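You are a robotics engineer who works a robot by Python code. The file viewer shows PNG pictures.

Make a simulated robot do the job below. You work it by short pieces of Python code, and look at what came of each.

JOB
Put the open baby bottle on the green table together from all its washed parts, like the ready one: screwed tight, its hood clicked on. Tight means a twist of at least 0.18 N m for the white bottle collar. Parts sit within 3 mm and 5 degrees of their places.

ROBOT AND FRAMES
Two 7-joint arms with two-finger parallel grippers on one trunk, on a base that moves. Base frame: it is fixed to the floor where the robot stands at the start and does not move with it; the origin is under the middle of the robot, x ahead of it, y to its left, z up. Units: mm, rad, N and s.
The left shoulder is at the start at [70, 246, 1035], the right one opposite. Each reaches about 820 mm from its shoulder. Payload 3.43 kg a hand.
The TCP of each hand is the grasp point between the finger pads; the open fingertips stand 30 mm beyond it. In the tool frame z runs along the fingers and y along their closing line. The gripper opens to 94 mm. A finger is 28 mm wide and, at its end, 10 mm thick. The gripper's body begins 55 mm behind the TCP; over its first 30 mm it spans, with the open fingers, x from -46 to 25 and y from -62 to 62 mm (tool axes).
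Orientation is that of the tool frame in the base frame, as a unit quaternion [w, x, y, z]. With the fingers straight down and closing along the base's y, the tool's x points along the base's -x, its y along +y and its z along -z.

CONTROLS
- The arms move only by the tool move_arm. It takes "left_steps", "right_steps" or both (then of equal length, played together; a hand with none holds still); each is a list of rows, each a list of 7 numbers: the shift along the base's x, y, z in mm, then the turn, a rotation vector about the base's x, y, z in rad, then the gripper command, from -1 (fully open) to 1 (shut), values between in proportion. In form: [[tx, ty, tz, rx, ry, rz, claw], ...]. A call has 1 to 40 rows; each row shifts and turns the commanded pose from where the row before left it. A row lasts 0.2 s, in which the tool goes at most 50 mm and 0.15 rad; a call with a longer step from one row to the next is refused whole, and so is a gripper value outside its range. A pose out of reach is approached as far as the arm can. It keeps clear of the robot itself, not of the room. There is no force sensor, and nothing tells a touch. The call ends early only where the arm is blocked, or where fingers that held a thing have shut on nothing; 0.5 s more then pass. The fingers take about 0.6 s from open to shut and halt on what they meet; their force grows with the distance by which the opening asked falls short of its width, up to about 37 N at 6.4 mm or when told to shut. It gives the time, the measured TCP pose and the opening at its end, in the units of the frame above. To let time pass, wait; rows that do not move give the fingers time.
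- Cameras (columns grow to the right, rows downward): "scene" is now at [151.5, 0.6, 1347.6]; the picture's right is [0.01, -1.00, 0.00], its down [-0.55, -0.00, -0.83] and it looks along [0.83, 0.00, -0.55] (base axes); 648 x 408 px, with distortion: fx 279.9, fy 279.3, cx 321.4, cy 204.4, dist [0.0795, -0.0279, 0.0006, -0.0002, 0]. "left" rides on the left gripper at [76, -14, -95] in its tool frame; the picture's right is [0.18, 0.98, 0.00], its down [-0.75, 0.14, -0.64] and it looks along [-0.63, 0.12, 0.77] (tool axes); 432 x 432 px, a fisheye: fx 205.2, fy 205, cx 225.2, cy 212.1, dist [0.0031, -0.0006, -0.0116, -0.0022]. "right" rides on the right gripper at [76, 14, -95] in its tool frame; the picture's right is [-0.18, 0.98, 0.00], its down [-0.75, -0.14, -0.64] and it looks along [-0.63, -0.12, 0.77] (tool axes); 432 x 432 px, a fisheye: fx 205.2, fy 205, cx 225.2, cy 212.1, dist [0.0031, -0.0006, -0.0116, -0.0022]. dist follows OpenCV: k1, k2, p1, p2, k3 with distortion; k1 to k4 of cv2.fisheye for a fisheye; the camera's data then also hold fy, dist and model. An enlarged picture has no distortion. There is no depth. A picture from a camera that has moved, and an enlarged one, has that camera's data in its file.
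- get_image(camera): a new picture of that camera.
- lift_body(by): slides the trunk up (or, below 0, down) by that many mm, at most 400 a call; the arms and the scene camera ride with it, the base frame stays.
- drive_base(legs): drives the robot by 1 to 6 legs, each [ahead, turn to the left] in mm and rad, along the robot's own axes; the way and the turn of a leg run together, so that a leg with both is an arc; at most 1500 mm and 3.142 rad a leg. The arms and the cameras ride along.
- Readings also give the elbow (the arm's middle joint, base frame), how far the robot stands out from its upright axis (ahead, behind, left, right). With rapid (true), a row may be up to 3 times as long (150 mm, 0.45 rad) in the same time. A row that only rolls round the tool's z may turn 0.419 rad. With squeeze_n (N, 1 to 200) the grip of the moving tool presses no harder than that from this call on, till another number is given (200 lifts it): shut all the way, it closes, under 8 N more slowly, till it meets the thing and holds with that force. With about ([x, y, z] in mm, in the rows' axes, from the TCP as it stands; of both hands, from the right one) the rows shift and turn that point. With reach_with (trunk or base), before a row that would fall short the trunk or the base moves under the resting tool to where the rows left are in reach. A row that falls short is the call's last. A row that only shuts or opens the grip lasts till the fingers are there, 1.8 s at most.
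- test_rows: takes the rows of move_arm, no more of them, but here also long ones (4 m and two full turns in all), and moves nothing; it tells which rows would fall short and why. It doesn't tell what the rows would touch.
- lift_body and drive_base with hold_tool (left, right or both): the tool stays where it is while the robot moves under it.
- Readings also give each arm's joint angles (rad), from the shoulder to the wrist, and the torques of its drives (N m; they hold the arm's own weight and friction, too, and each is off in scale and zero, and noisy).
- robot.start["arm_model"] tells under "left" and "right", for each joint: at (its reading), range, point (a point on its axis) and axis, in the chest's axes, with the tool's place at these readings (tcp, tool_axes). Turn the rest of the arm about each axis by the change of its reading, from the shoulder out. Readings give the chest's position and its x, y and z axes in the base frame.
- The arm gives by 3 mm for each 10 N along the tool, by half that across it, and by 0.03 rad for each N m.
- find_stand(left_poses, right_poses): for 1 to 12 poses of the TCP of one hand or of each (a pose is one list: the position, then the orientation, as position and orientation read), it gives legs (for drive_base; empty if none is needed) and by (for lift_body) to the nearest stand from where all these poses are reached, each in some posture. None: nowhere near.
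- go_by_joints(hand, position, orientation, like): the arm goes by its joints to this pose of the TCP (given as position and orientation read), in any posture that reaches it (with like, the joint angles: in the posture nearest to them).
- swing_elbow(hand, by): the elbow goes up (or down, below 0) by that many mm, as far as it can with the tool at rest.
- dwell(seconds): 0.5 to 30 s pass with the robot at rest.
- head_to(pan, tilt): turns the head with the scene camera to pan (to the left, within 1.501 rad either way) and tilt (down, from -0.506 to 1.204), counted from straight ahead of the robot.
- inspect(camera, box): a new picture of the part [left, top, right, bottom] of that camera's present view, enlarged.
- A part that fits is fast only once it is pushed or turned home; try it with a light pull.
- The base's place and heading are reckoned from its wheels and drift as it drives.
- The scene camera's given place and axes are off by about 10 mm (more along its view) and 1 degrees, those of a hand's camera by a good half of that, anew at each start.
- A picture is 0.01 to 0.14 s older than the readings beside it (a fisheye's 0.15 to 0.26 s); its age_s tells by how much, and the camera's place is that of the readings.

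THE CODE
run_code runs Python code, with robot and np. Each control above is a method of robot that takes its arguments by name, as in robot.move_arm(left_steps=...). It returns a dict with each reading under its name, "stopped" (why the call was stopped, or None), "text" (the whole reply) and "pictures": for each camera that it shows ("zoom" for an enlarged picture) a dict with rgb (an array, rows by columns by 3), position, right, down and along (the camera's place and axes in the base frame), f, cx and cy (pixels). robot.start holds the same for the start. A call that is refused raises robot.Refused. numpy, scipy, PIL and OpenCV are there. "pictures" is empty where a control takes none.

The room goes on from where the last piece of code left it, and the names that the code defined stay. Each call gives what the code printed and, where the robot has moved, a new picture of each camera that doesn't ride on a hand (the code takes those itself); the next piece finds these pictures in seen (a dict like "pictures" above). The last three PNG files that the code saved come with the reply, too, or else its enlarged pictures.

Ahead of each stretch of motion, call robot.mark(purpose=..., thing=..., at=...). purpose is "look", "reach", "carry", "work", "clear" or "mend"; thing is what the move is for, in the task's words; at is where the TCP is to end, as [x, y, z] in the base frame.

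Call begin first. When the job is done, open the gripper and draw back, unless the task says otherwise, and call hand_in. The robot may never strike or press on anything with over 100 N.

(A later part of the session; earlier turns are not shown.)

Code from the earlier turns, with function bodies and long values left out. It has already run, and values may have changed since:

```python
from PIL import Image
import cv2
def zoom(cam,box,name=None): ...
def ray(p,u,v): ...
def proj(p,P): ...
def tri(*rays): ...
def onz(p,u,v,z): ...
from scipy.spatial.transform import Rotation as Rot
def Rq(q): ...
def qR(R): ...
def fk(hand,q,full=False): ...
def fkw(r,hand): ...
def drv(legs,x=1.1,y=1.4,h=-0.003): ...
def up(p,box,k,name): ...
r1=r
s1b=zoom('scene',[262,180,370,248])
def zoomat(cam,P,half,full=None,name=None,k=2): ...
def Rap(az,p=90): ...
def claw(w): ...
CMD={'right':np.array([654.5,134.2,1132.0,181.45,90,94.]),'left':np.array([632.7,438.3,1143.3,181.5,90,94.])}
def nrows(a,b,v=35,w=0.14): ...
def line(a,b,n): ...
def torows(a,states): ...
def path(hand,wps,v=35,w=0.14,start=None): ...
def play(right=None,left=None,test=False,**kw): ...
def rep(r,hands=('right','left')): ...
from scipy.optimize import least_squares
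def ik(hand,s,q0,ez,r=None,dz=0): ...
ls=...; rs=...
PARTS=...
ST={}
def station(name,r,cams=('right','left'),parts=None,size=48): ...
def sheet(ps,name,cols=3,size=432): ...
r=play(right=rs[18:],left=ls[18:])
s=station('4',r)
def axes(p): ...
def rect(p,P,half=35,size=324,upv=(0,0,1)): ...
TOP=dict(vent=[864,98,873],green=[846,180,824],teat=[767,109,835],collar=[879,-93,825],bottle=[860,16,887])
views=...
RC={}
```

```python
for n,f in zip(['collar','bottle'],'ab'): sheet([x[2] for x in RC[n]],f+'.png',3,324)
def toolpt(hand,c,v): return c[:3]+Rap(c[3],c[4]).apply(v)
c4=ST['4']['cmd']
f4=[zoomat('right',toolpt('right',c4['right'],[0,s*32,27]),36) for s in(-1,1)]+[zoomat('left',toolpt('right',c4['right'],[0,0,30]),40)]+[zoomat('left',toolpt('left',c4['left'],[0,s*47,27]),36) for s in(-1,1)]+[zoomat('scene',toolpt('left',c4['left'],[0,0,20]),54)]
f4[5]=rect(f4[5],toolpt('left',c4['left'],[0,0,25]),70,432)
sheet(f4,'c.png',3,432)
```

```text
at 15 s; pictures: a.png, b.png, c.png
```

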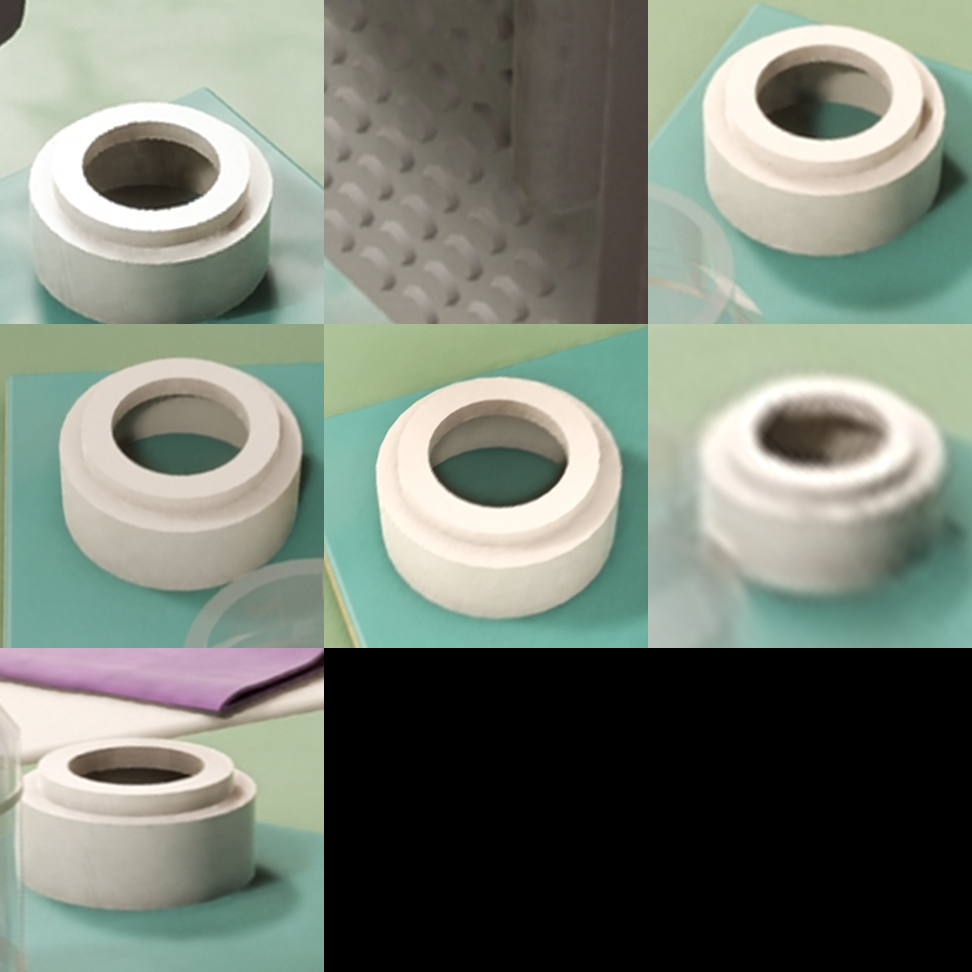

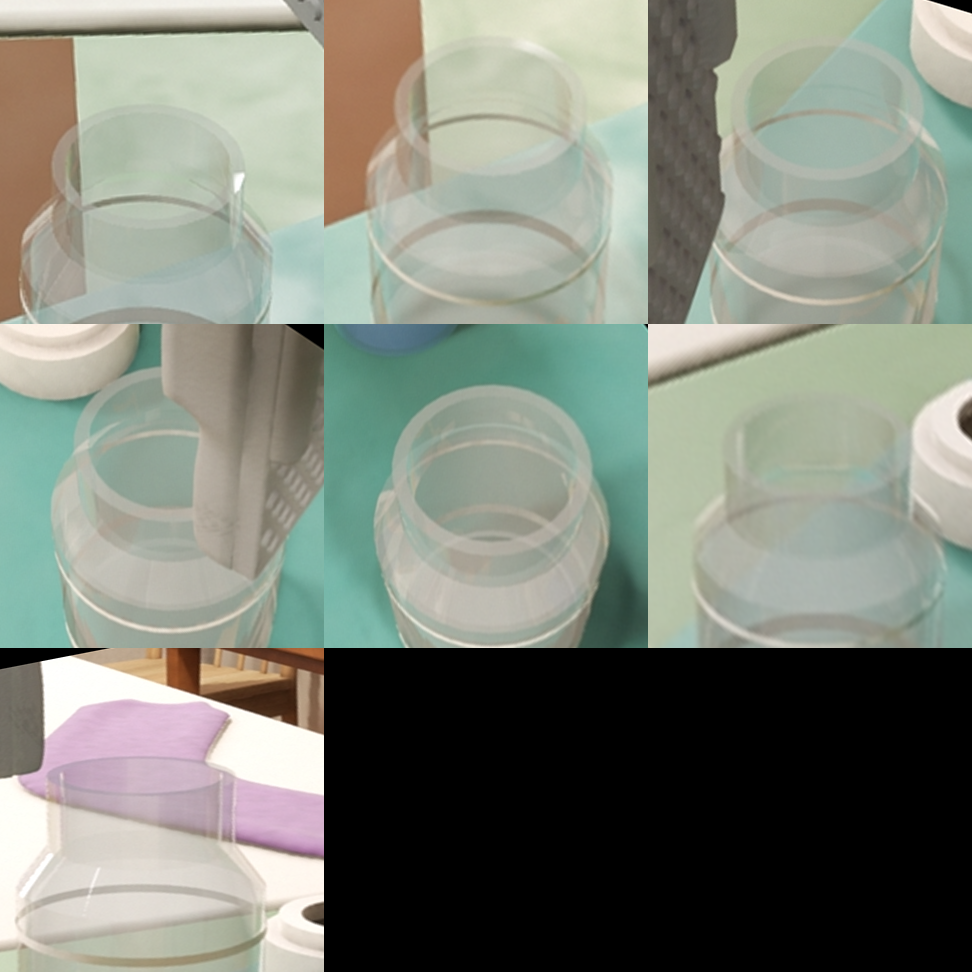

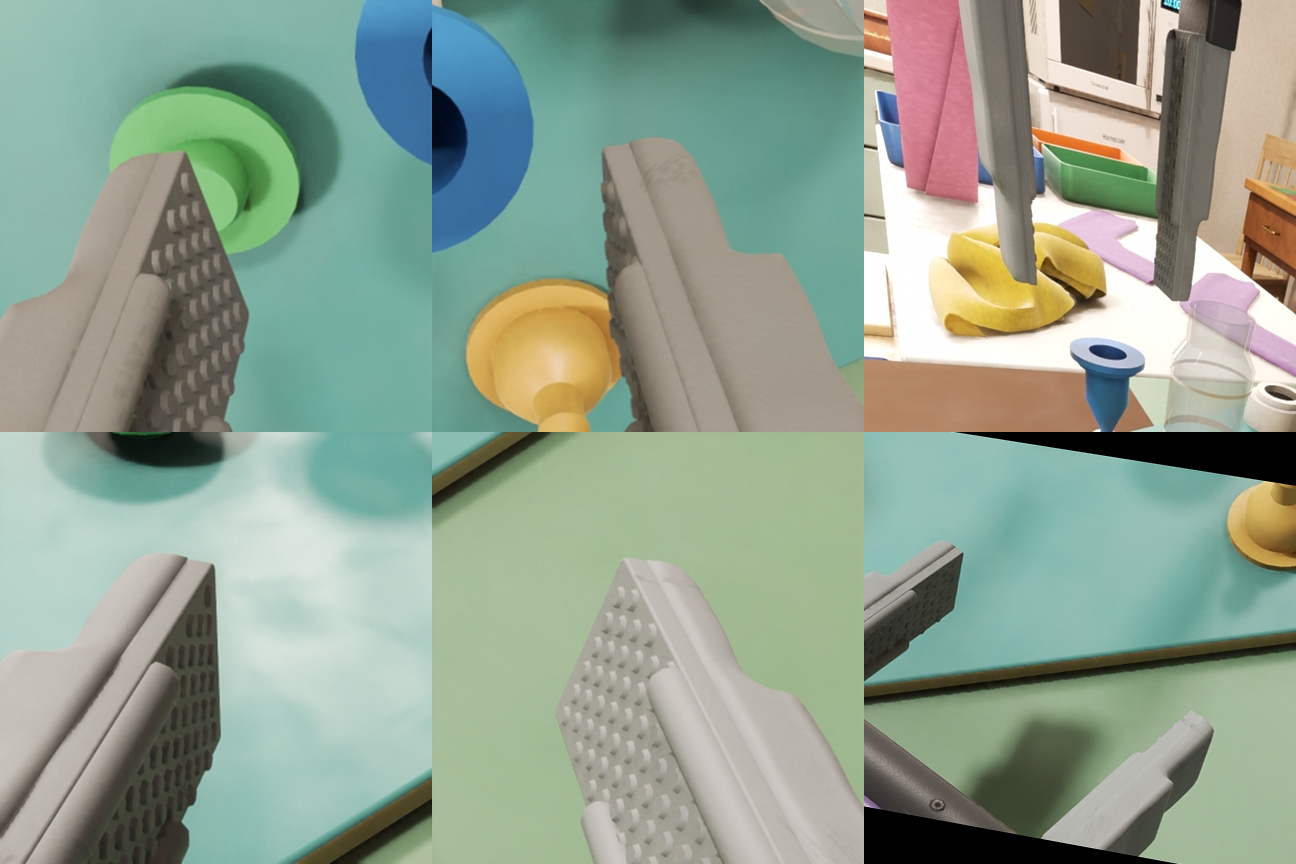

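```python
picks=dict(
vent=[(145,166),(499,109.5),(835.5,120),(163.3,450),(488,472),(821,455.5),(148,781.7)],
green=[(147,158.5),(516,109.5),(857,128),(125,499),None,(831,450.5),(165,781),(480.5,778.5),(811.5,772)],
teat=[(147.5,148),(502,97),(818,98),(136,440.5),(489,443),(821.5,429.5),(143.5,761.5),(471.5,750)],
collar=[(151.5,165),None,(824,92),(181,426),(498,452),None,(136,764.5)],
bottle=[(148.5,165),(490,109),(828.5,108),None,(492,467),None,(141.5,775)])
OBS=[] # station, cam, camera-frame ray, target, sigma mm
def addobs(st,cam,p,u,v,target,sig=0.25,parent=None):
    parent=parent or ST[st][cam]['full']
    OBS.append((st,cam,axes(parent).T@ray(p,u,v)[1],target,sig))
for n in picks:
    for i,uv in enumerate(picks[n]):
        if uv is None: continue
        st,c,p=RC[n][i];addobs(st,c,p,uv[0]-i%3*324,uv[1]-i//3*324,n,0.4 if n=='bottle' else 0.25)
ST['4']['scene']={'full':ST['4']['scenef']}
# finger corners: (hand,sx,sy)
addobs('4','right',f4[0],185,152,('right',1,-1));addobs('4','right',f4[0],249,315,('right',-1,-1),.5)
addobs('4','right',f4[1],604-432,148,('right',1,1))
addobs('4','left',f4[2],1036-864,284,('right',-1,-1),.5);addobs('4','left',f4[2],1171-864,299.5,('right',-1,1),.5);addobs('4','left',f4[2],1154-864,283.5,('right',1,1),.5)
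addobs('4','left',f4[3],214,563-432,('left',1,-1));addobs('4','left',f4[3],221,738-432,('left',-1,-1),.5)
addobs('4','left',f4[4],625-432,558-432,('left',1,1));addobs('4','left',f4[4],556-432,716-432,('left',-1,1),.5)
sf=ST['4']['scenef']
addobs('4','scene',sf,434/2-.25,418/2-.25,('right',-1,-1));addobs('4','scene',sf,779/2-.25,432/2-.25,('right',-1,1))
addobs('4','scene',f4[5],963-864,552-432,('left',1,-1),.5);addobs('4','scene',f4[5],1192-864,710-432,('left',1,1),.5)
MOUNT={}
for h in('right','left'):
    ts=[];Rs=[]
    for st in ST:
        r_=ST[st]['r'];p=ST[st][h]['full'];R=Rq(r_[h+'_orientation']).as_matrix()
        ts.append(R.T@(p['position']-np.array(r_[h+'_position'])));Rs.append(R.T@axes(p))
    MOUNT[h]=(np.array([76,14 if h=='right' else -14,-95.]),Rot.from_matrix(Rs).mean().as_matrix());print(h,np.array(ts),MOUNT[h][1].T.round(3).tolist())
def toolpose(s,h):
    r_=s['r'];Ps=[np.array(r_[h+'_position'])];Rs=[Rq(r_[h+'_orientation']).as_matrix()]
    P,O=fkw(r_,h);Ps.append(P);Rs.append(O)
    if h in s:
        p=s[h]['full'];R=axes(p)@MOUNT[h][1].T;Rs.append(R);Ps.append(p['position']-R@MOUNT[h][0])
    return np.mean(Ps,0),Rot.from_matrix(Rs).mean().as_matrix()
CAL={c:np.zeros(6) for c in('scene','right','left')};PT={k:np.array(v,float) for k,v in TOP.items()};FG=np.array([14,1,30.]);DS={}
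def rv(v): return Rot.from_rotvec(np.radians(v)).as_matrix()
def BA(verbose=True):
    global FG
    keys=sorted({(o[0],o[1]) for o in OBS}|{(o[0],o[3][0]) for o in OBS if isinstance(o[3],tuple)});names=list(PT)
    base={k:((ST[k[0]]['scene']['full']['position'],axes(ST[k[0]]['scene']['full'])) if k[1]=='scene' else toolpose(ST[k[0]],k[1])) for k in keys}
    def unpack(x):
        cal={c:x[6*i:6*i+6] for i,c in enumerate(CAL)};fg=x[18:21];i=21
        pt={n:x[i+3*j:i+3*j+3] for j,n in enumerate(names)};i+=3*len(names)
        return cal,fg,pt,{k:x[i+6*j:i+6*j+6] for j,k in enumerate(keys)}
    def f(x,raw=False):
        cal,fg,pt,ds=unpack(x);pose={k:(base[k][0]+ds[k][:3],rv(ds[k][3:])@base[k][1]) for k in keys};cp={}
        for k in keys:
            P,R=pose[k];c=k[1]
            if c!='scene': P=P+R@MOUNT[c][0];R=R@MOUNT[c][1]
            cp[k]=(P+R@cal[c][:3],R@rv(cal[c][3:]))
        res=[]
        for st,c,d,t,sig in OBS:
            if isinstance(t,tuple):
                P,R=pose[(st,t[0])];X=P+R@np.array([t[1]*fg[0],t[2]*(ST[st]['r'][t[0]+'_gripper_width']/2+fg[1]),fg[2]])
            else: X=pt[t]
            o,R=cp[(st,c)];e=np.cross(X-o,R@d);res.append(e if raw else e/sig)
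        if raw: return res
        res+=[cal['scene']/[10,10,15,1,1,1],cal['right']/[5,5,8,.6,.6,.6],cal['left']/[5,5,8,.6,.6,.6],(fg-[14,1,30])/[.7,1,.4]]
        res+=[ds[k]/[.5,.5,.5,.08,.08,.08] for k in keys]
        return np.concatenate(res)
    x0=np.concatenate(list(CAL.values())+[FG]+[PT[n] for n in names]+[DS.get(k,np.zeros(6)) for k in keys])
    o=least_squares(f,x0,loss='soft_l1',f_scale=2);cal,FG,pt,ds=unpack(o.x);CAL.update(cal);PT.update(pt);DS.update(ds)
    sd=unpack(np.sqrt(np.diag(np.linalg.inv(o.jac.T@o.jac))))
    if verbose:
        print('cost',o.cost,'n',len(OBS),'fg',FG)
        for c in CAL: print(c,CAL[c],sd[0][c])
        for n in PT: print(n,PT[n],sd[2][n])
        for k in keys: print(k,ds[k])
        print([(o_[0],o_[1],o_[3],round(float(np.linalg.norm(e)),2)) for o_,e in zip(OBS,f(o.x,True)) if np.linalg.norm(e)>0.5])
BA()
```

```text
right [[ 76.65  14.94 -93.75]
 [ 77.03  12.04 -95.12]
 [ 75.21  14.52 -95.37]
 [ 76.26  14.67 -95.78]] [[-0.183, 0.983, -0.0], [-0.753, -0.14, -0.642], [-0.632, -0.117, 0.766]]
left [[ 76.83 -14.25 -94.6 ]
 [ 76.25 -12.01 -94.88]
 [ 76.13 -14.61 -94.7 ]
 [ 76.47 -14.9  -96.02]] [[0.184, 0.983, 0.001], [-0.753, 0.142, -0.643], [-0.632, 0.117, 0.766]]
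cost 20.95819645639704 n 47 fg [13.68  0.86 29.94]
scene [-1.21 -3.85 -1.76  0.3   0.59 -0.67] [2.08 2.85 1.87 0.26 0.19 0.13]
right [ 1.57 -2.75 -4.48  0.39  0.01 -0.54] [0.36 0.4  0.75 0.09 0.1  0.11]
left [ 0.98  3.03 -3.84 -0.01  0.34  0.23] [0.33 0.38 0.68 0.1  0.09 0.08]
vent [867.31  95.44 878.02] [0.38 0.34 0.47]
green [849.46 176.09 829.19] [0.41 0.31 0.53]
teat [769.66 105.2  846.55] [0.3  0.29 0.49]
collar [882.32 -97.66 834.12] [0.59 0.85 0.69]
bottle [863.07  12.89 894.01] [0.51 0.51 0.57]
('1', 'left') [ 0.16  0.34  0.02  0.04 -0.02  0.06]
('1', 'right') [ 0.23 -0.1  -0.14 -0.03 -0.01 -0.04]
('1', 'scene') [ 0.06 -0.02 -0.01 -0.   -0.01  0.01]
('2', 'left') [-0.   -0.21  0.09 -0.03 -0.01 -0.02]
('2', 'right') [-0.12 -0.02  0.14  0.01  0.01 -0.03]
('3', 'left') [-0.   -0.2   0.09  0.   -0.03 -0.05]
('3', 'right') [-0.03  0.01  0.21  0.01  0.    0.05]
('4', 'left') [-0.05  0.03 -0.29  0.01  0.02  0.  ]
('4', 'right') [-0.19  0.17 -0.14  0.    0.01  0.04]
('4', 'scene') [-0.05  0.02  0.02 -0.    0.01 -0.01]
[('4', 'left', ('right', -1, 1), 0.64), ('4', 'left', ('right', 1, 1), 0.55), ('4', 'left', ('left', -1, 1), 0.53)]
at 15 s; pictures: none, as the robot has not moved
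```

```python
def campose(st,c):
    s=ST[st];ds=DS.get((st,c),np.zeros(6))
    if c=='scene':
        if (st,c) not in DS:   # head is still: use the calibrated pose of station 4
            return campose('4','scene')
        P,R=s['scene']['full']['position']+ds[:3],rv(ds[3:])@axes(s['scene']['full'])
    else:
        P,R=toolpose(s,c);P=P+ds[:3];R=rv(ds[3:])@R;P=P+R@MOUNT[c][0];R=R@MOUNT[c][1]
    return P+R@CAL[c][:3],R@rv(CAL[c][3:])
def cal(p,st,c):
    P,R=campose(st,c);q=dict(p);q.update(position=P,right=R[:,0],down=R[:,1],along=R[:,2]);return q
def circ(C,r,n=72,ax=(0,0,1)):
    ax=np.array(ax,float);ax/=np.linalg.norm(ax);u=np.cross([0,1,0],ax);u/=np.linalg.norm(u);v=np.cross(ax,u)
    t=np.linspace(0,2*np.pi,n,endpoint=False);return np.array(C)+r*(np.outer(np.cos(t),u)+np.outer(np.sin(t),v))
def over(p,pts,col=(255,0,0)):
    q=dict(p);im=p['rgb'].copy()
    for u,v in proj(p,np.vstack(pts)):
        if abs(u)<5000 and abs(v)<5000: cv2.circle(im,(int(round(u*16)),int(round(v*16))),10,col,-1,cv2.LINE_AA,4)
    q['rgb']=im;return q
def prof(C,pr,n=36,ax=(0,0,1)): return [circ(np.array(C)+np.array(ax)*dz,r,n,ax) for r,dz in pr]
PR=dict(vent=[(20,0),(10,0),(20,-2.5),(16.5,-6),(12,-21),(3.6,-37)],green=[(8.4,0),(9.3,-9),(20,-9),(20,-11.5),(9.3,-19)],teat=[(3.8,-1),(5.8,-5),(4.8,-10),(13.5,-33),(19.5,-33),(19.5,-35.5)],collar=[(14.3,0),(21,0),(25.5,-5),(25.5,-24)],bottle=[(20.5,0),(17.5,0),(20.5,-16),(27,-27),(27,-78),(24,-84)])
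def view(st,c,n,dz,half,size=432):
    return over(rect(cal(ST[st][c][n],st,c),PT[n]+[0,0,dz],half,size),prof(PT[n],PR[n]))
sheet([view('4','left','vent',-30,45),view('4','left','green',-10,27),view('4','left','teat',-18,27),view('4','left','collar',-12,32),view('4','left','bottle',-42,58),view('1','scene','bottle',-42,58),view('1','scene','vent',-30,45),view('1','scene','teat',-22,30),view('3','right','collar',-12,32)],'a.png',3,432)
HC=[rect(cal(ST[st][c]['hood'],st,c),[782,-86,825],40,432) for st,c in [('1','scene'),('2','right'),('4','right'),('4','left')]]
RD=[rect(cal(ST[st][c]['ready'],st,c),[845,360,875],75,432) for st,c in [('1','scene'),('1','left'),('2','left'),('3','left'),('4','right')]]
sheet(HC+RD,'b.png',3,432)
```

```text
at 15 s; pictures: a.png, b.png
```

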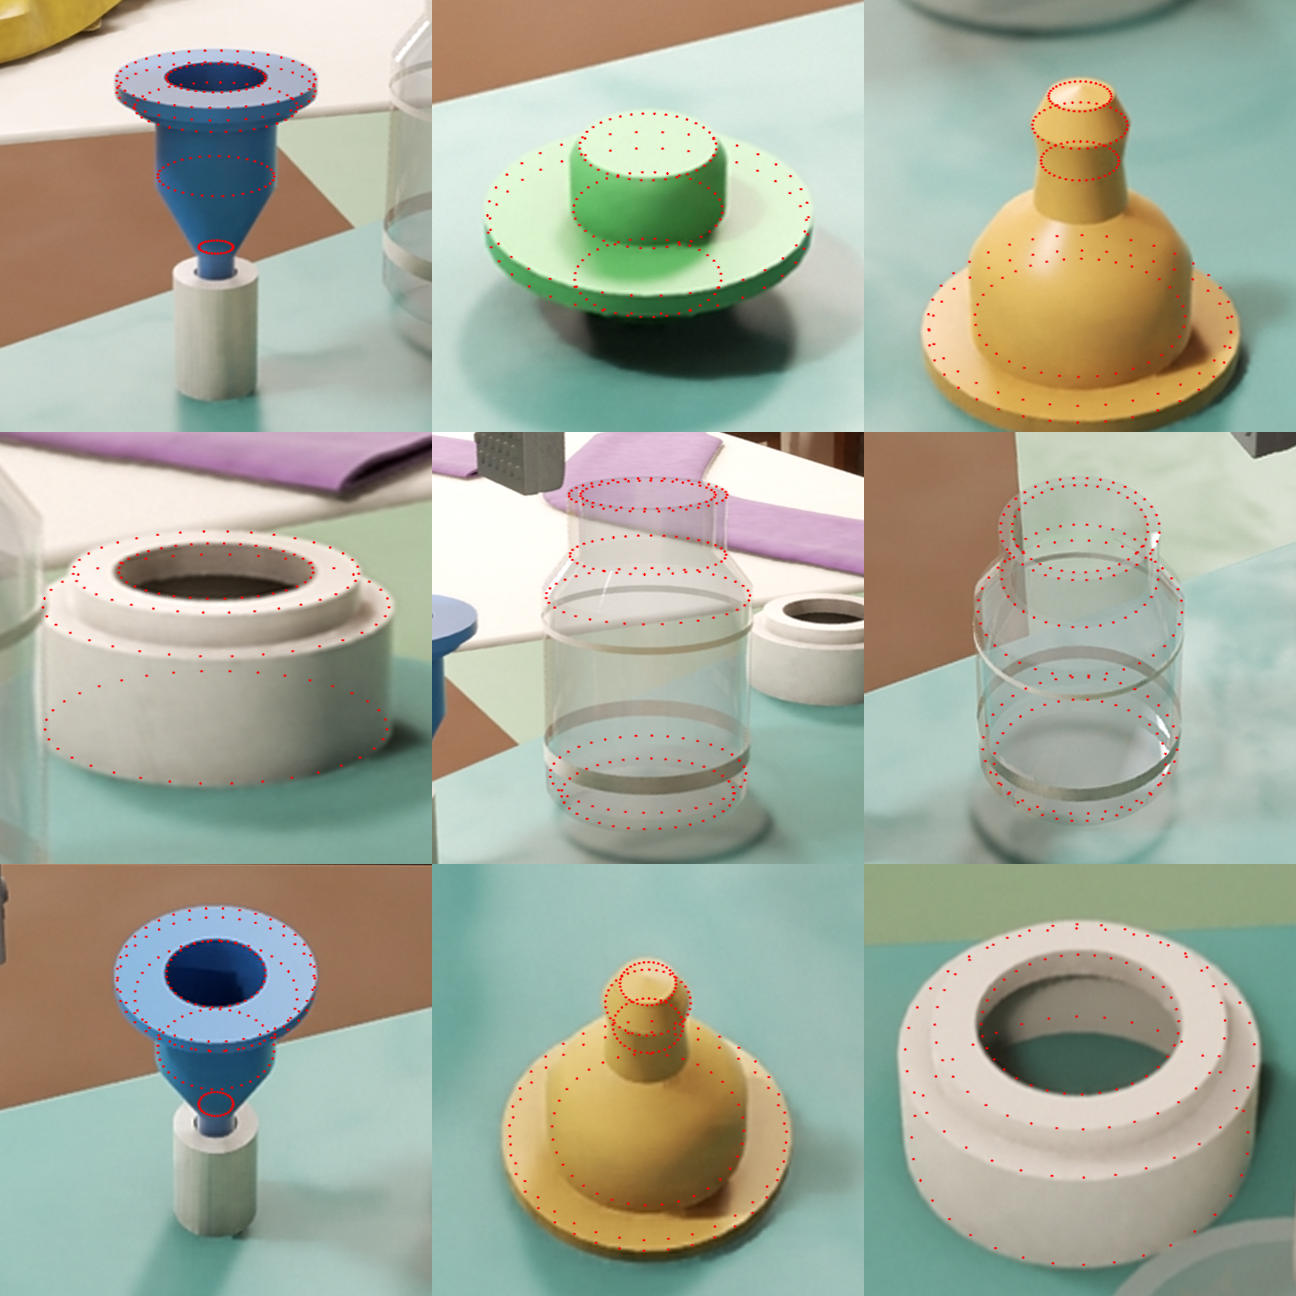

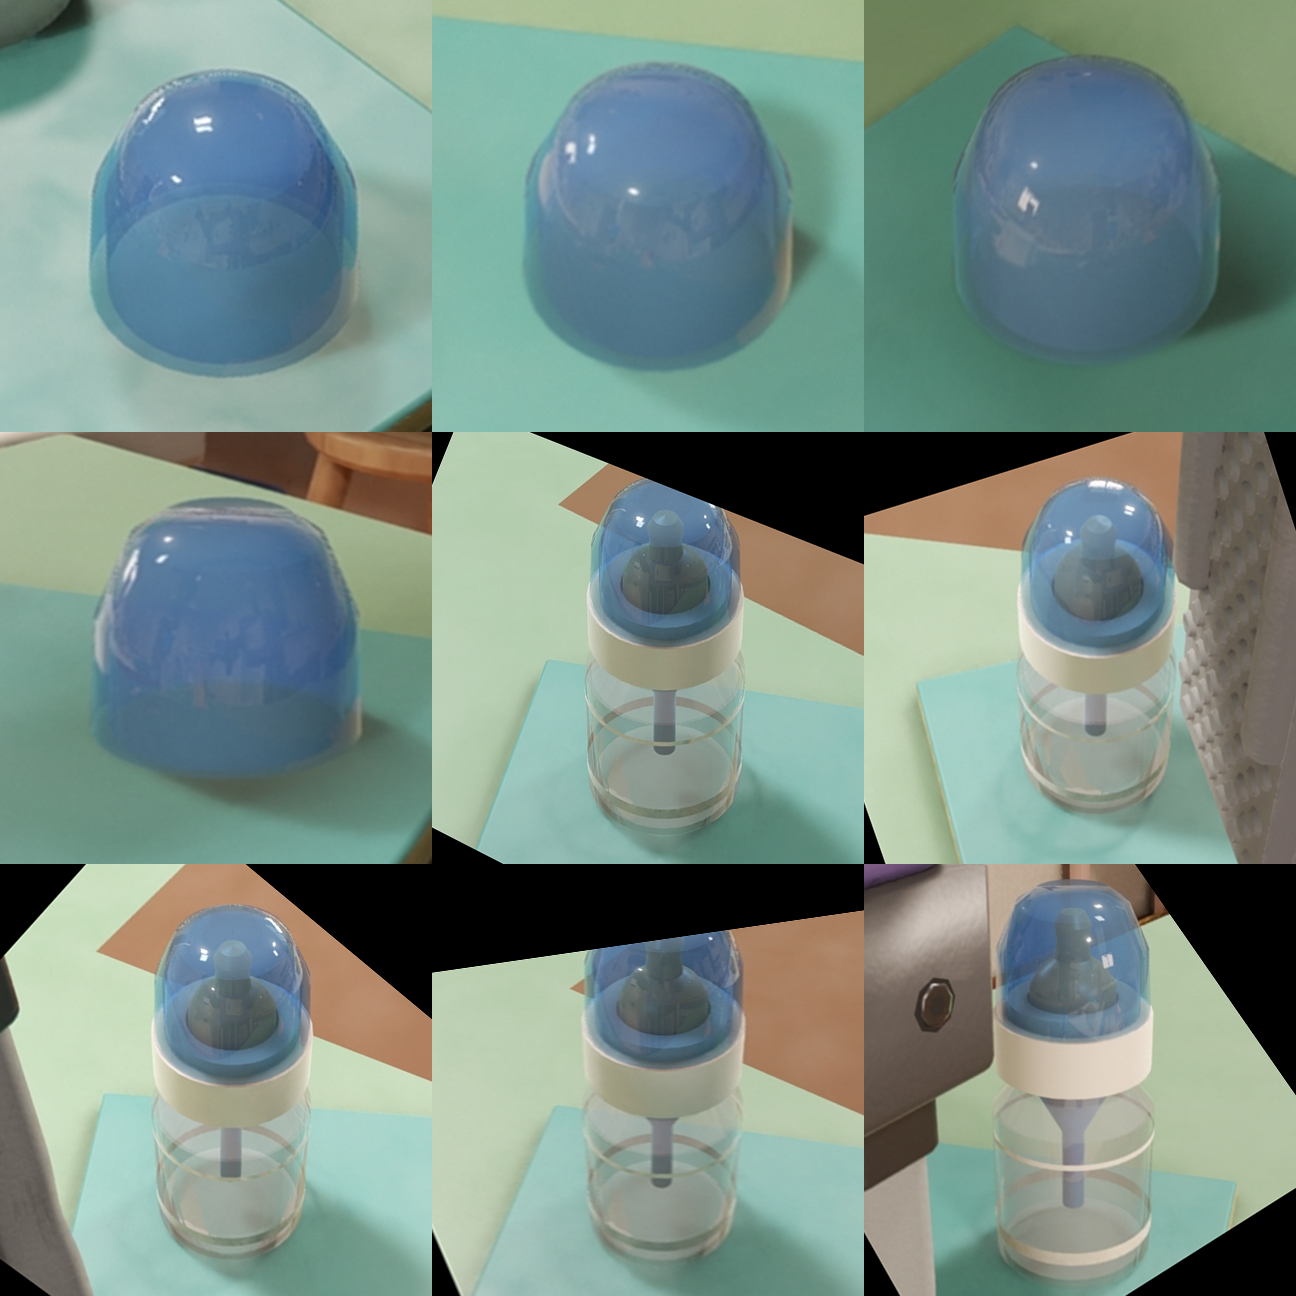

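```python
def actual(st,h):
    P,R=toolpose(ST[st],h);ds=DS.get((st,h),np.zeros(6));return P+ds[:3],rv(ds[3:])@R
for st in '234': print(st,actual(st,'right')[0]-ST[st]['cmd']['right'][:3],actual(st,'right')[1][:,2]*100)
def tipoff(st,h='right'):
    P,R=actual(st,h);return P+R[:,2]*30-toolpt(h,ST[st]['cmd'][h],[0,0,30])
off=tipoff('4');print(off)
def look(name,r,P,half=45,cams=('scene','right','left'),size=432):
    s=ST.get(name) or {'r':r,'cmd':{k:v.copy() for k,v in CMD.items()}};ST[name]=s;out=[]
    for c in cams:
        if c not in s: s[c]={'full':robot.get_image(camera=c)['pictures'][c]}
        full=s[c]['full'];dist=np.linalg.norm(np.array(P)-full['position'])
        hp=max(54,full['f']*half*1.7/dist) if c=='scene' else max(36,min(120,full['f']*half*1.1/dist))
        p=zoomat(c,P,hp,cal(full,name,c));s[c]['z']=p
        out.append(rect(cal(p,name,c),P,half,size))
    return out
T=np.array([867.3,95.3,904.0])-off
robot.mark(purpose='reach',thing='blue vent tube',at=T.tolist())
r=play(right=path('right',[[*T,-20,90,52]],v=12))
V=look('5',r,PT['vent']+[0,0,-5],40)
sheet([over(p,prof(PT['vent'],PR['vent'][:3])) for p in V],'a.png');print(tipoff('5'))
```

```text
2 [ 1.33  0.21 -0.25] [   0.14   -0.22 -100.  ]
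3 [ 0.19 -0.23 -0.33] [  -0.38    0.02 -100.  ]
4 [ 0.55  0.82 -1.09] [  -0.39   -0.24 -100.  ]
[ 0.43  0.75 -1.09]
t 15.9 stopped None chest [249.3, 256.5, 1036.6]
  right cmd [866.87  94.55 905.09 -20.    90.    52.  ] err [-0.27 -0.05 -1.39] fk [ 0.71 -0.4  -0.67] rot [-0.19  0.27  0.3 ] w 51.9
    q [2.039, 0.405, 0.937, 1.182, 1.649, 1.644, 0.456] tau [19.84, 0.53, 6.42, -3.57, -0.03, -0.09, -0.01] elbow [584.3, -75.4, 1143.2]
[ 0.45 -0.33 -1.  ]
at 16 s; pictures: scene, a.png
```

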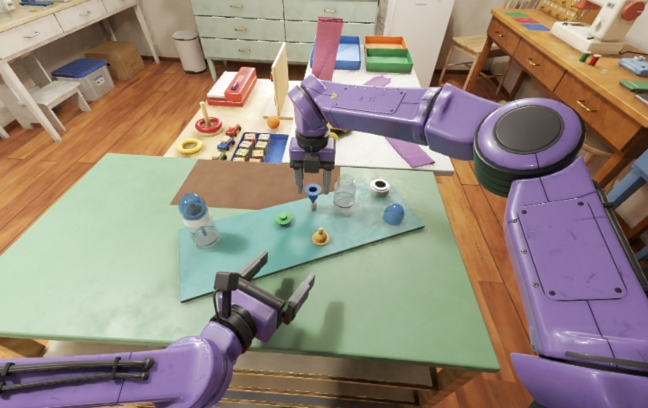

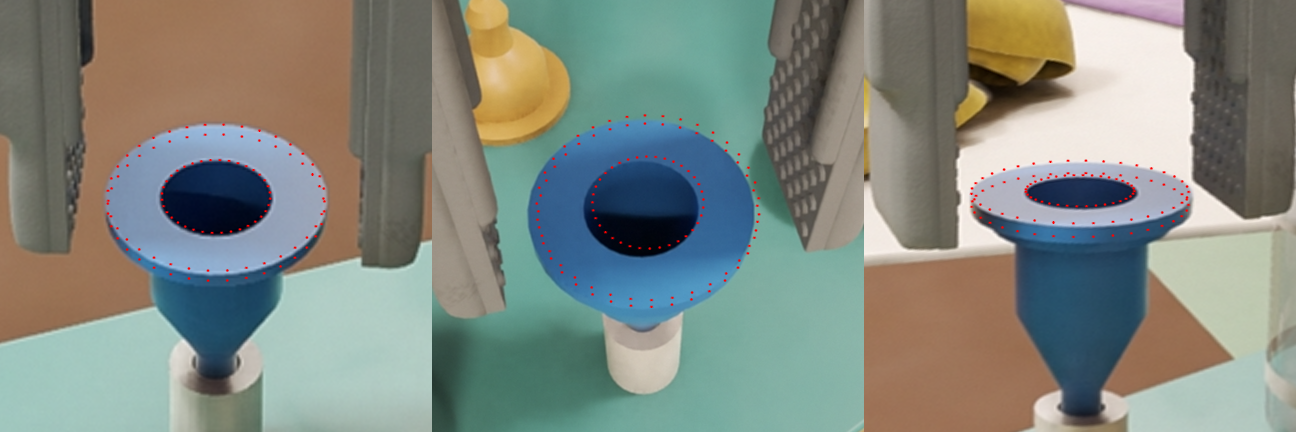

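```python
def addv(st,c,p,u,v,target,sig=0.25):
    OBS.append((st,c,p['Rc'].T@ray(p,u,v)[1],target,sig))
for p,c in zip(V,('scene','right','left')): p['Rc']=campose('5',c)[1]
_rect=rect
def rect(p,P,half=35,size=324,upv=(0,0,1)):
    q=_rect(p,P,half,size,upv);q['Rc']=axes(p);return q
addv('5','scene',V[0],216,198,'vent');addv('5','right',V[1],641-432,207,'vent');addv('5','left',V[2],1081-864,192.5,'vent')
addv('5','scene',V[0],70,252,('right',-1,-1));addv('5','scene',V[0],362,266,('right',-1,1))
addv('5','right',V[1],506-432,311,('right',1,1));addv('5','right',V[1],806-432,250,('right',1,-1))
addv('5','left',V[2],956-864,248,('right',-1,-1));addv('5','left',V[2],1245-864,218,('right',-1,1));addv('5','left',V[2],1194-864,178,('right',1,1))
BA();print(actual('5','right'),tipoff('5'))
```

```text
cost 33.3058205259286 n 57 fg [13.57  0.94 30.03]
scene [-1.48 -3.93 -2.71  0.28  0.62 -0.62] [2.04 2.79 1.77 0.25 0.18 0.12]
right [ 1.72 -2.56 -4.48  0.42 -0.05 -0.45] [0.31 0.37 0.68 0.09 0.1  0.1 ]
left [ 0.9   3.01 -3.92 -0.03  0.35  0.29] [0.32 0.37 0.64 0.1  0.09 0.08]
vent [867.31  95.07 877.62] [0.31 0.29 0.4 ]
green [849.57 175.88 828.79] [0.37 0.28 0.48]
teat [769.56 105.02 846.19] [0.27 0.27 0.45]
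collar [882.02 -98.27 833.71] [0.53 0.77 0.64]
bottle [862.9   12.47 893.71] [0.46 0.46 0.53]
('1', 'left') [ 0.13  0.32  0.03  0.04 -0.02  0.05]
('1', 'right') [ 0.15 -0.09 -0.15 -0.03 -0.   -0.04]
('1', 'scene') [ 0.11 -0.07 -0.07 -0.   -0.01 -0.  ]
('2', 'left') [ 0.02 -0.2   0.11 -0.03 -0.01 -0.02]
('2', 'right') [-0.24 -0.02  0.13  0.    0.02 -0.03]
('3', 'left') [-0.03 -0.14  0.03  0.01 -0.03 -0.05]
('3', 'right') [ 0.02 -0.12  0.11  0.01  0.    0.06]
('4', 'left') [-0.17  0.08 -0.47  0.    0.04 -0.02]
('4', 'right') [-0.07 -0.18 -0.38  0.    0.01  0.05]
('4', 'scene') [-0.07 -0.02  0.04 -0.02  0.01 -0.02]
('5', 'left') [ 0.21 -0.1   0.27  0.   -0.02  0.01]
('5', 'right') [-0.02  0.53  0.26 -0.   -0.   -0.01]
('5', 'scene') [-0.03  0.09  0.04  0.01 -0.    0.02]
[('4', 'left', ('right', -1, 1), 0.56), ('4', 'left', ('right', 1, 1), 0.55), ('4', 'left', ('left', -1, 1), 0.76), ('5', 'right', 'vent', 0.55), ('5', 'right', ('right', 1, 1), 0.53)]
(array([867.41,  94.81, 904.35]), array([[ 0.94, -0.34, -0.  ],
       [-0.34, -0.94, -0.  ],
       [-0.  ,  0.  , -1.  ]])) [ 0.43  0.2  -0.74]
at 16 s; pictures: none, as the robot has not moved
```

```python
def st_(h='right',d=(0,0,0),w=None,az=None):
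    s=CMD[h].copy();s[:3]+=d
    if w is not None: s[5]=w
    if az is not None: s[3]=az
    return s
r=play(right=[st_(w=0)],squeeze_n=7.5)
V=look('6',r,PT['vent']+[0,0,-5],40)
sheet([over(p,prof(PT['vent'],PR['vent'][:3])) for p in V],'a.png')
```

```text
t 17.2 stopped None chest [249.3, 256.5, 1036.6]
  right cmd [866.87  94.55 905.09 -20.    90.     0.  ] err [-0.67  0.25 -1.19] fk [ 0.18 -0.67 -0.59] rot [-0.19  0.27  0.3 ] w 39.4
    q [2.04, 0.407, 0.937, 1.185, 1.649, 1.644, 0.457] tau [19.13, -0.29, 6.14, -4.11, 0.06, -0.05, -0.03] elbow [584.3, -75.4, 1143.2]
at 17 s; pictures: scene, a.png
```

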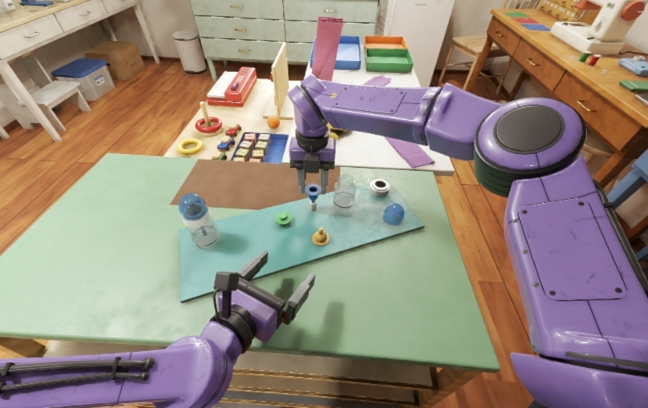

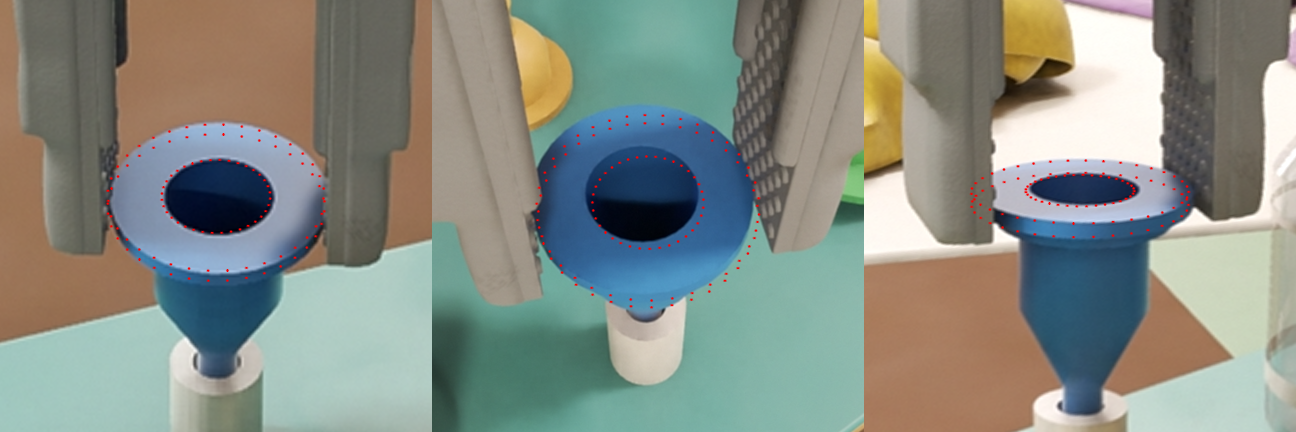

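```python
from scipy.interpolate import PchipInterpolator
def arc(h,target,top,rise=30,v=25,w=0.14,wend=None,fall=None):
    # up, across and down on a rounded path
    a=CMD[h].copy();b=np.array(target,float)
    p1=a.copy();p1[2]=min(top,a[2]+rise)
    c1=a.copy();c1[2]=top;c2=b.copy();c2[2]=top
    p2=b.copy();p2[2]=min(top,b[2]+(fall or 0))
    m=(c1+c2)/2;D=np.linalg.norm((c2-c1)[:3])
    e1=c1+(c2-c1)*min(.5,(top-p1[2])/max(D,1));e2=c2+(c1-c2)*min(.5,(top-p2[2])/max(D,1))
    t=np.linspace(0,1,20)[:,None]
    pts=np.vstack([a,(1-t)**2*p1+2*t*(1-t)*c1+t**2*e1,(1-t)**2*e2+2*t*(1-t)*c2+t**2*p2,b])
    d=np.diff(pts,axis=0);s=np.r_[0,np.cumsum(np.maximum(np.linalg.norm(d[:,:3],axis=1)/v,np.radians(np.abs(d[:,3]))/w)+1e-9)]
    n=int(np.ceil(s[-1]))+1
    wts=np.ones(n);wts[0]=wts[-1]=.5;u=np.cumsum(wts)/wts.sum()*s[-1]
    return [np.array([np.interp(x,s,pts[:,j]) for j in range(6)]) for x in u]
print(toolpose(ST['5'],'right')[0],toolpose(ST['6'],'right')[0])
G=CMD['right'].copy()
d=PT['bottle']-(PT['vent']+[0.2,-0.4,0])
tgt=st_(d=[d[0],d[1],94]);pp=arc('right',tgt,G[2]+104,rise=72,v=22)
print(np.array(pp)[:,:3]-G[:3])
robot.mark(purpose='carry',thing='blue vent tube',at=[tgt[0],tgt[1],G[2]+19])
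r=play(right=pp)
V=look('7',r,PT['bottle']+[0,0,40],60)
Cv=PT['bottle']+[0,0,877.6+94-893.7]
sheet([over(p,prof(Cv,PR['vent']+[(3.7,-67)])+prof(PT['bottle'],PR['bottle'][:2])) for p in V],'a.png')
```

```text
[867.43  94.28 904.09] [867.    94.36 904.25]
[[  0.     0.    10.03]
 [  0.     0.    30.08]
 [  0.     0.    50.13]
 [  0.     0.    70.19]
 [ -0.2   -3.55  89.73]
 [ -1.04 -18.52 102.15]
 [ -2.15 -38.36 104.  ]
 [ -3.27 -58.38 104.  ]
 [ -4.38 -78.19 102.66]
 [ -4.61 -82.2   94.  ]]
t 19.8 stopped None chest [249.2, 256.6, 1036.6]
  right cmd [862.26  12.35 999.09 -20.    90.     0.  ] err [ 1.64  0.05 -1.39] fk [ 0.76 -0.11 -0.02] rot [-0.07  0.25  0.3 ] w 39.4
    q [2.224, 0.517, 0.871, 1.131, 1.616, 1.873, 0.176] tau [18.71, -2.46, 5.89, -4.57, 0.0, 0.03, -0.01] elbow [548.8, -105.2, 1184.2]
at 20 s; pictures: scene, a.png
```

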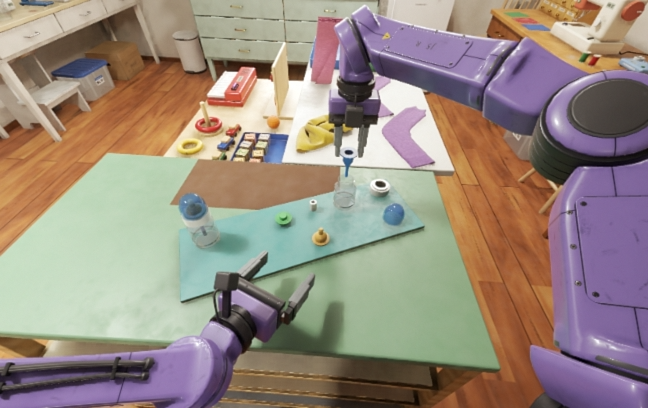

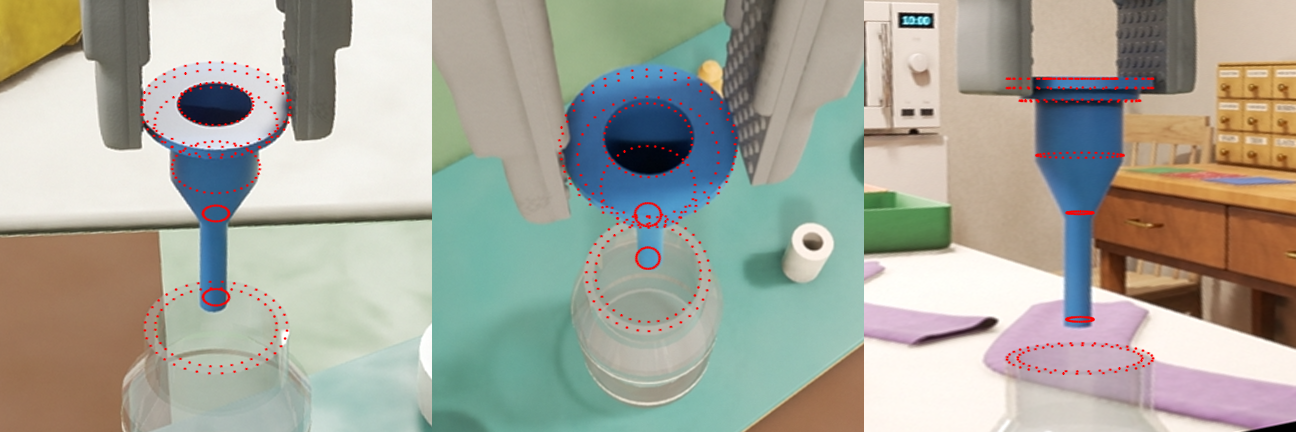

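```python
r=play(right=path('right',[st_(d=[0,0,-60]),st_(d=[0,0,-69])],v=16))
V=look('8',r,PT['bottle']+[0,0,2],32)
Cv=PT['bottle']+[0,0,8.9]
sheet(V+[over(p,prof(Cv,PR['vent'][:2])+prof(PT['bottle'],PR['bottle'][:1])) for p in V],'a.png')
```

```text
t 21.8 stopped None chest [249.3, 256.5, 1036.6]
  right cmd [862.26  12.35 930.09 -20.    90.     0.  ] err [ 1.34  1.65 -2.59] fk [ 1.13  0.38 -1.29] rot [-0.19  0.27  0.3 ] w 39.4
    q [2.121, 0.571, 0.888, 1.23, 1.607, 1.705, 0.307] tau [19.74, -2.04, 6.56, -4.38, -0.03, 0.05, -0.09] elbow [558.7, -116.7, 1154.0]
at 22 s; pictures: scene, a.png
```

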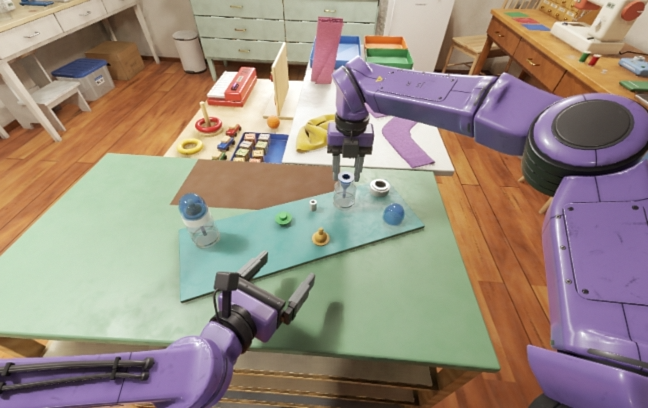

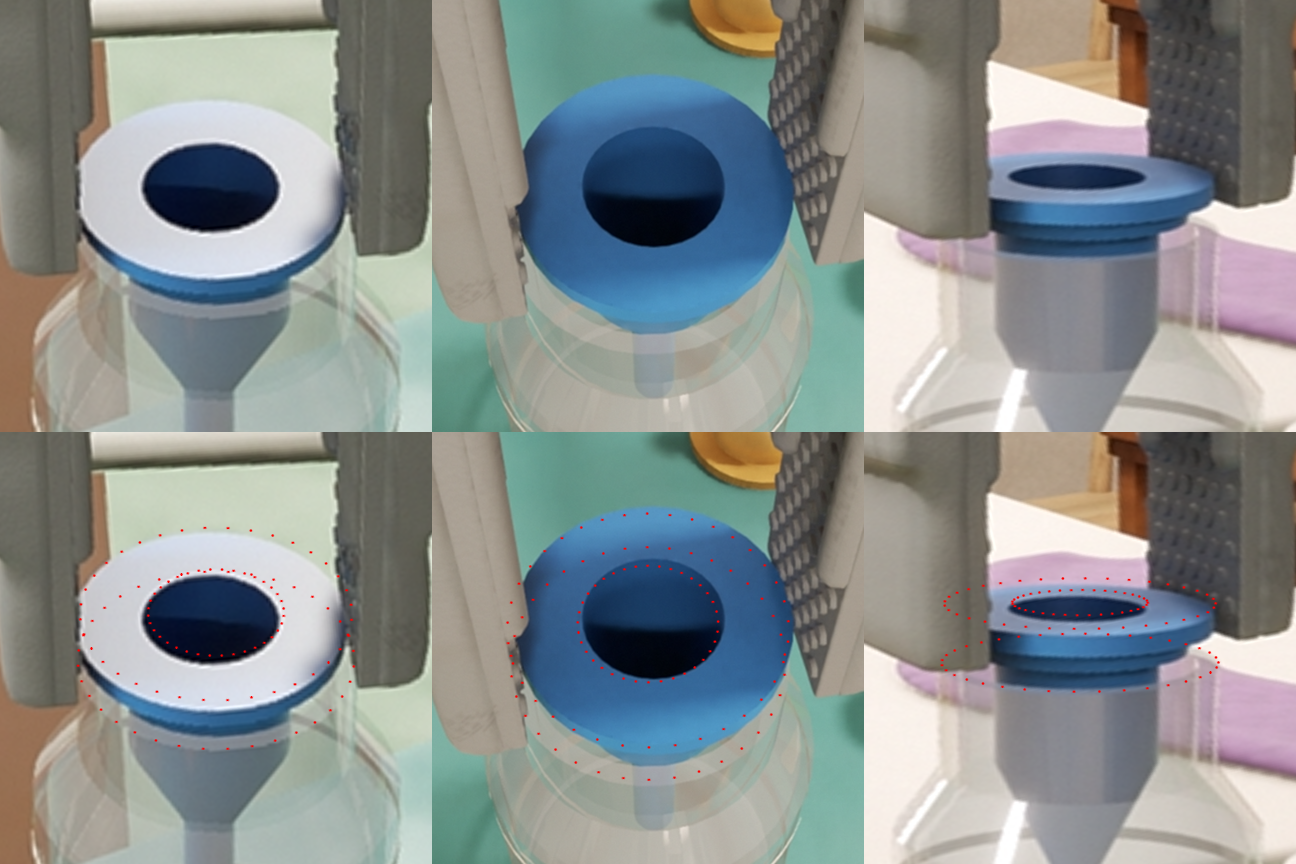

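```python
r=play(right=[st_(d=[0,-0.9,-1.2]),st_(d=[0,-0.9,-3]),st_(d=[0,-0.9,-4.7])])
V=look('9',r,PT['bottle']+[0,0,2],32)
Cv=PT['bottle']+[0,0,3.5]
sheet(V+[over(p,prof(Cv,PR['vent'][:2])+prof(PT['bottle'],PR['bottle'][:1])) for p in V],'a.png')
```

```text
t 22.8 stopped None chest [249.3, 256.5, 1036.6]
  right cmd [862.26  11.45 925.39 -20.    90.     0.  ] err [ 0.94  0.65 -0.69] fk [ 0.58  0.09 -1.2 ] rot [-0.19  0.27  0.3 ] w 39.4
    q [2.115, 0.576, 0.887, 1.236, 1.606, 1.696, 0.311] tau [18.6, -1.07, 6.51, -3.44, -0.05, -0.06, 0.02] elbow [555.9, -121.2, 1153.6]
at 23 s; pictures: scene, a.png
```

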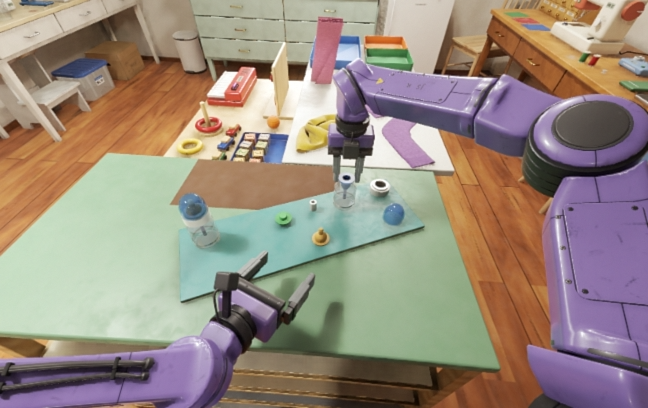

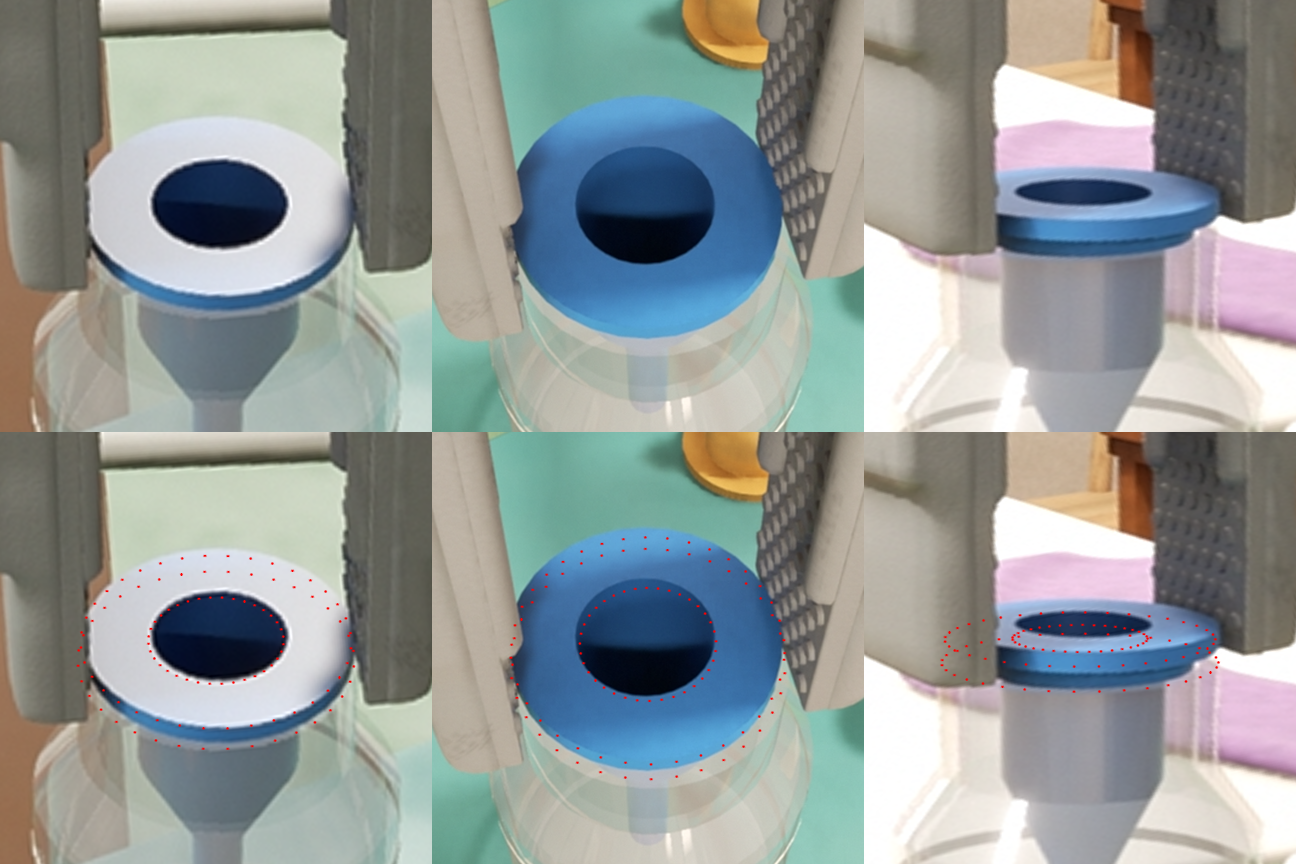

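```python
print([ST['9'][c]['z']['age_s'] for c in('scene','right','left')])
r=robot.dwell(seconds=0.5);rep(r,['right'])
V=look('9b',r,PT['bottle']+[0,0,2],32)
sheet(V+[over(p,prof(Cv,PR['vent'][:2])+prof(PT['bottle'],PR['bottle'][:1])) for p in V],'a.png')
```

```text
[0.036, 0.246, 0.194]
t 23.3 stopped None chest [249.3, 256.5, 1036.6]
  right cmd [862.26  11.45 925.39 -20.    90.     0.  ] err [ 0.94  0.55 -0.69] fk [ 0.58  0.09 -1.23] rot [-0.19  0.27  0.3 ] w 39.4
    q [2.115, 0.576, 0.887, 1.236, 1.606, 1.696, 0.311] tau [18.6, -1.47, 6.59, -3.89, 0.07, 0.01, -0.02] elbow [555.9, -121.2, 1153.6]
at 23 s; pictures: scene, a.png
```

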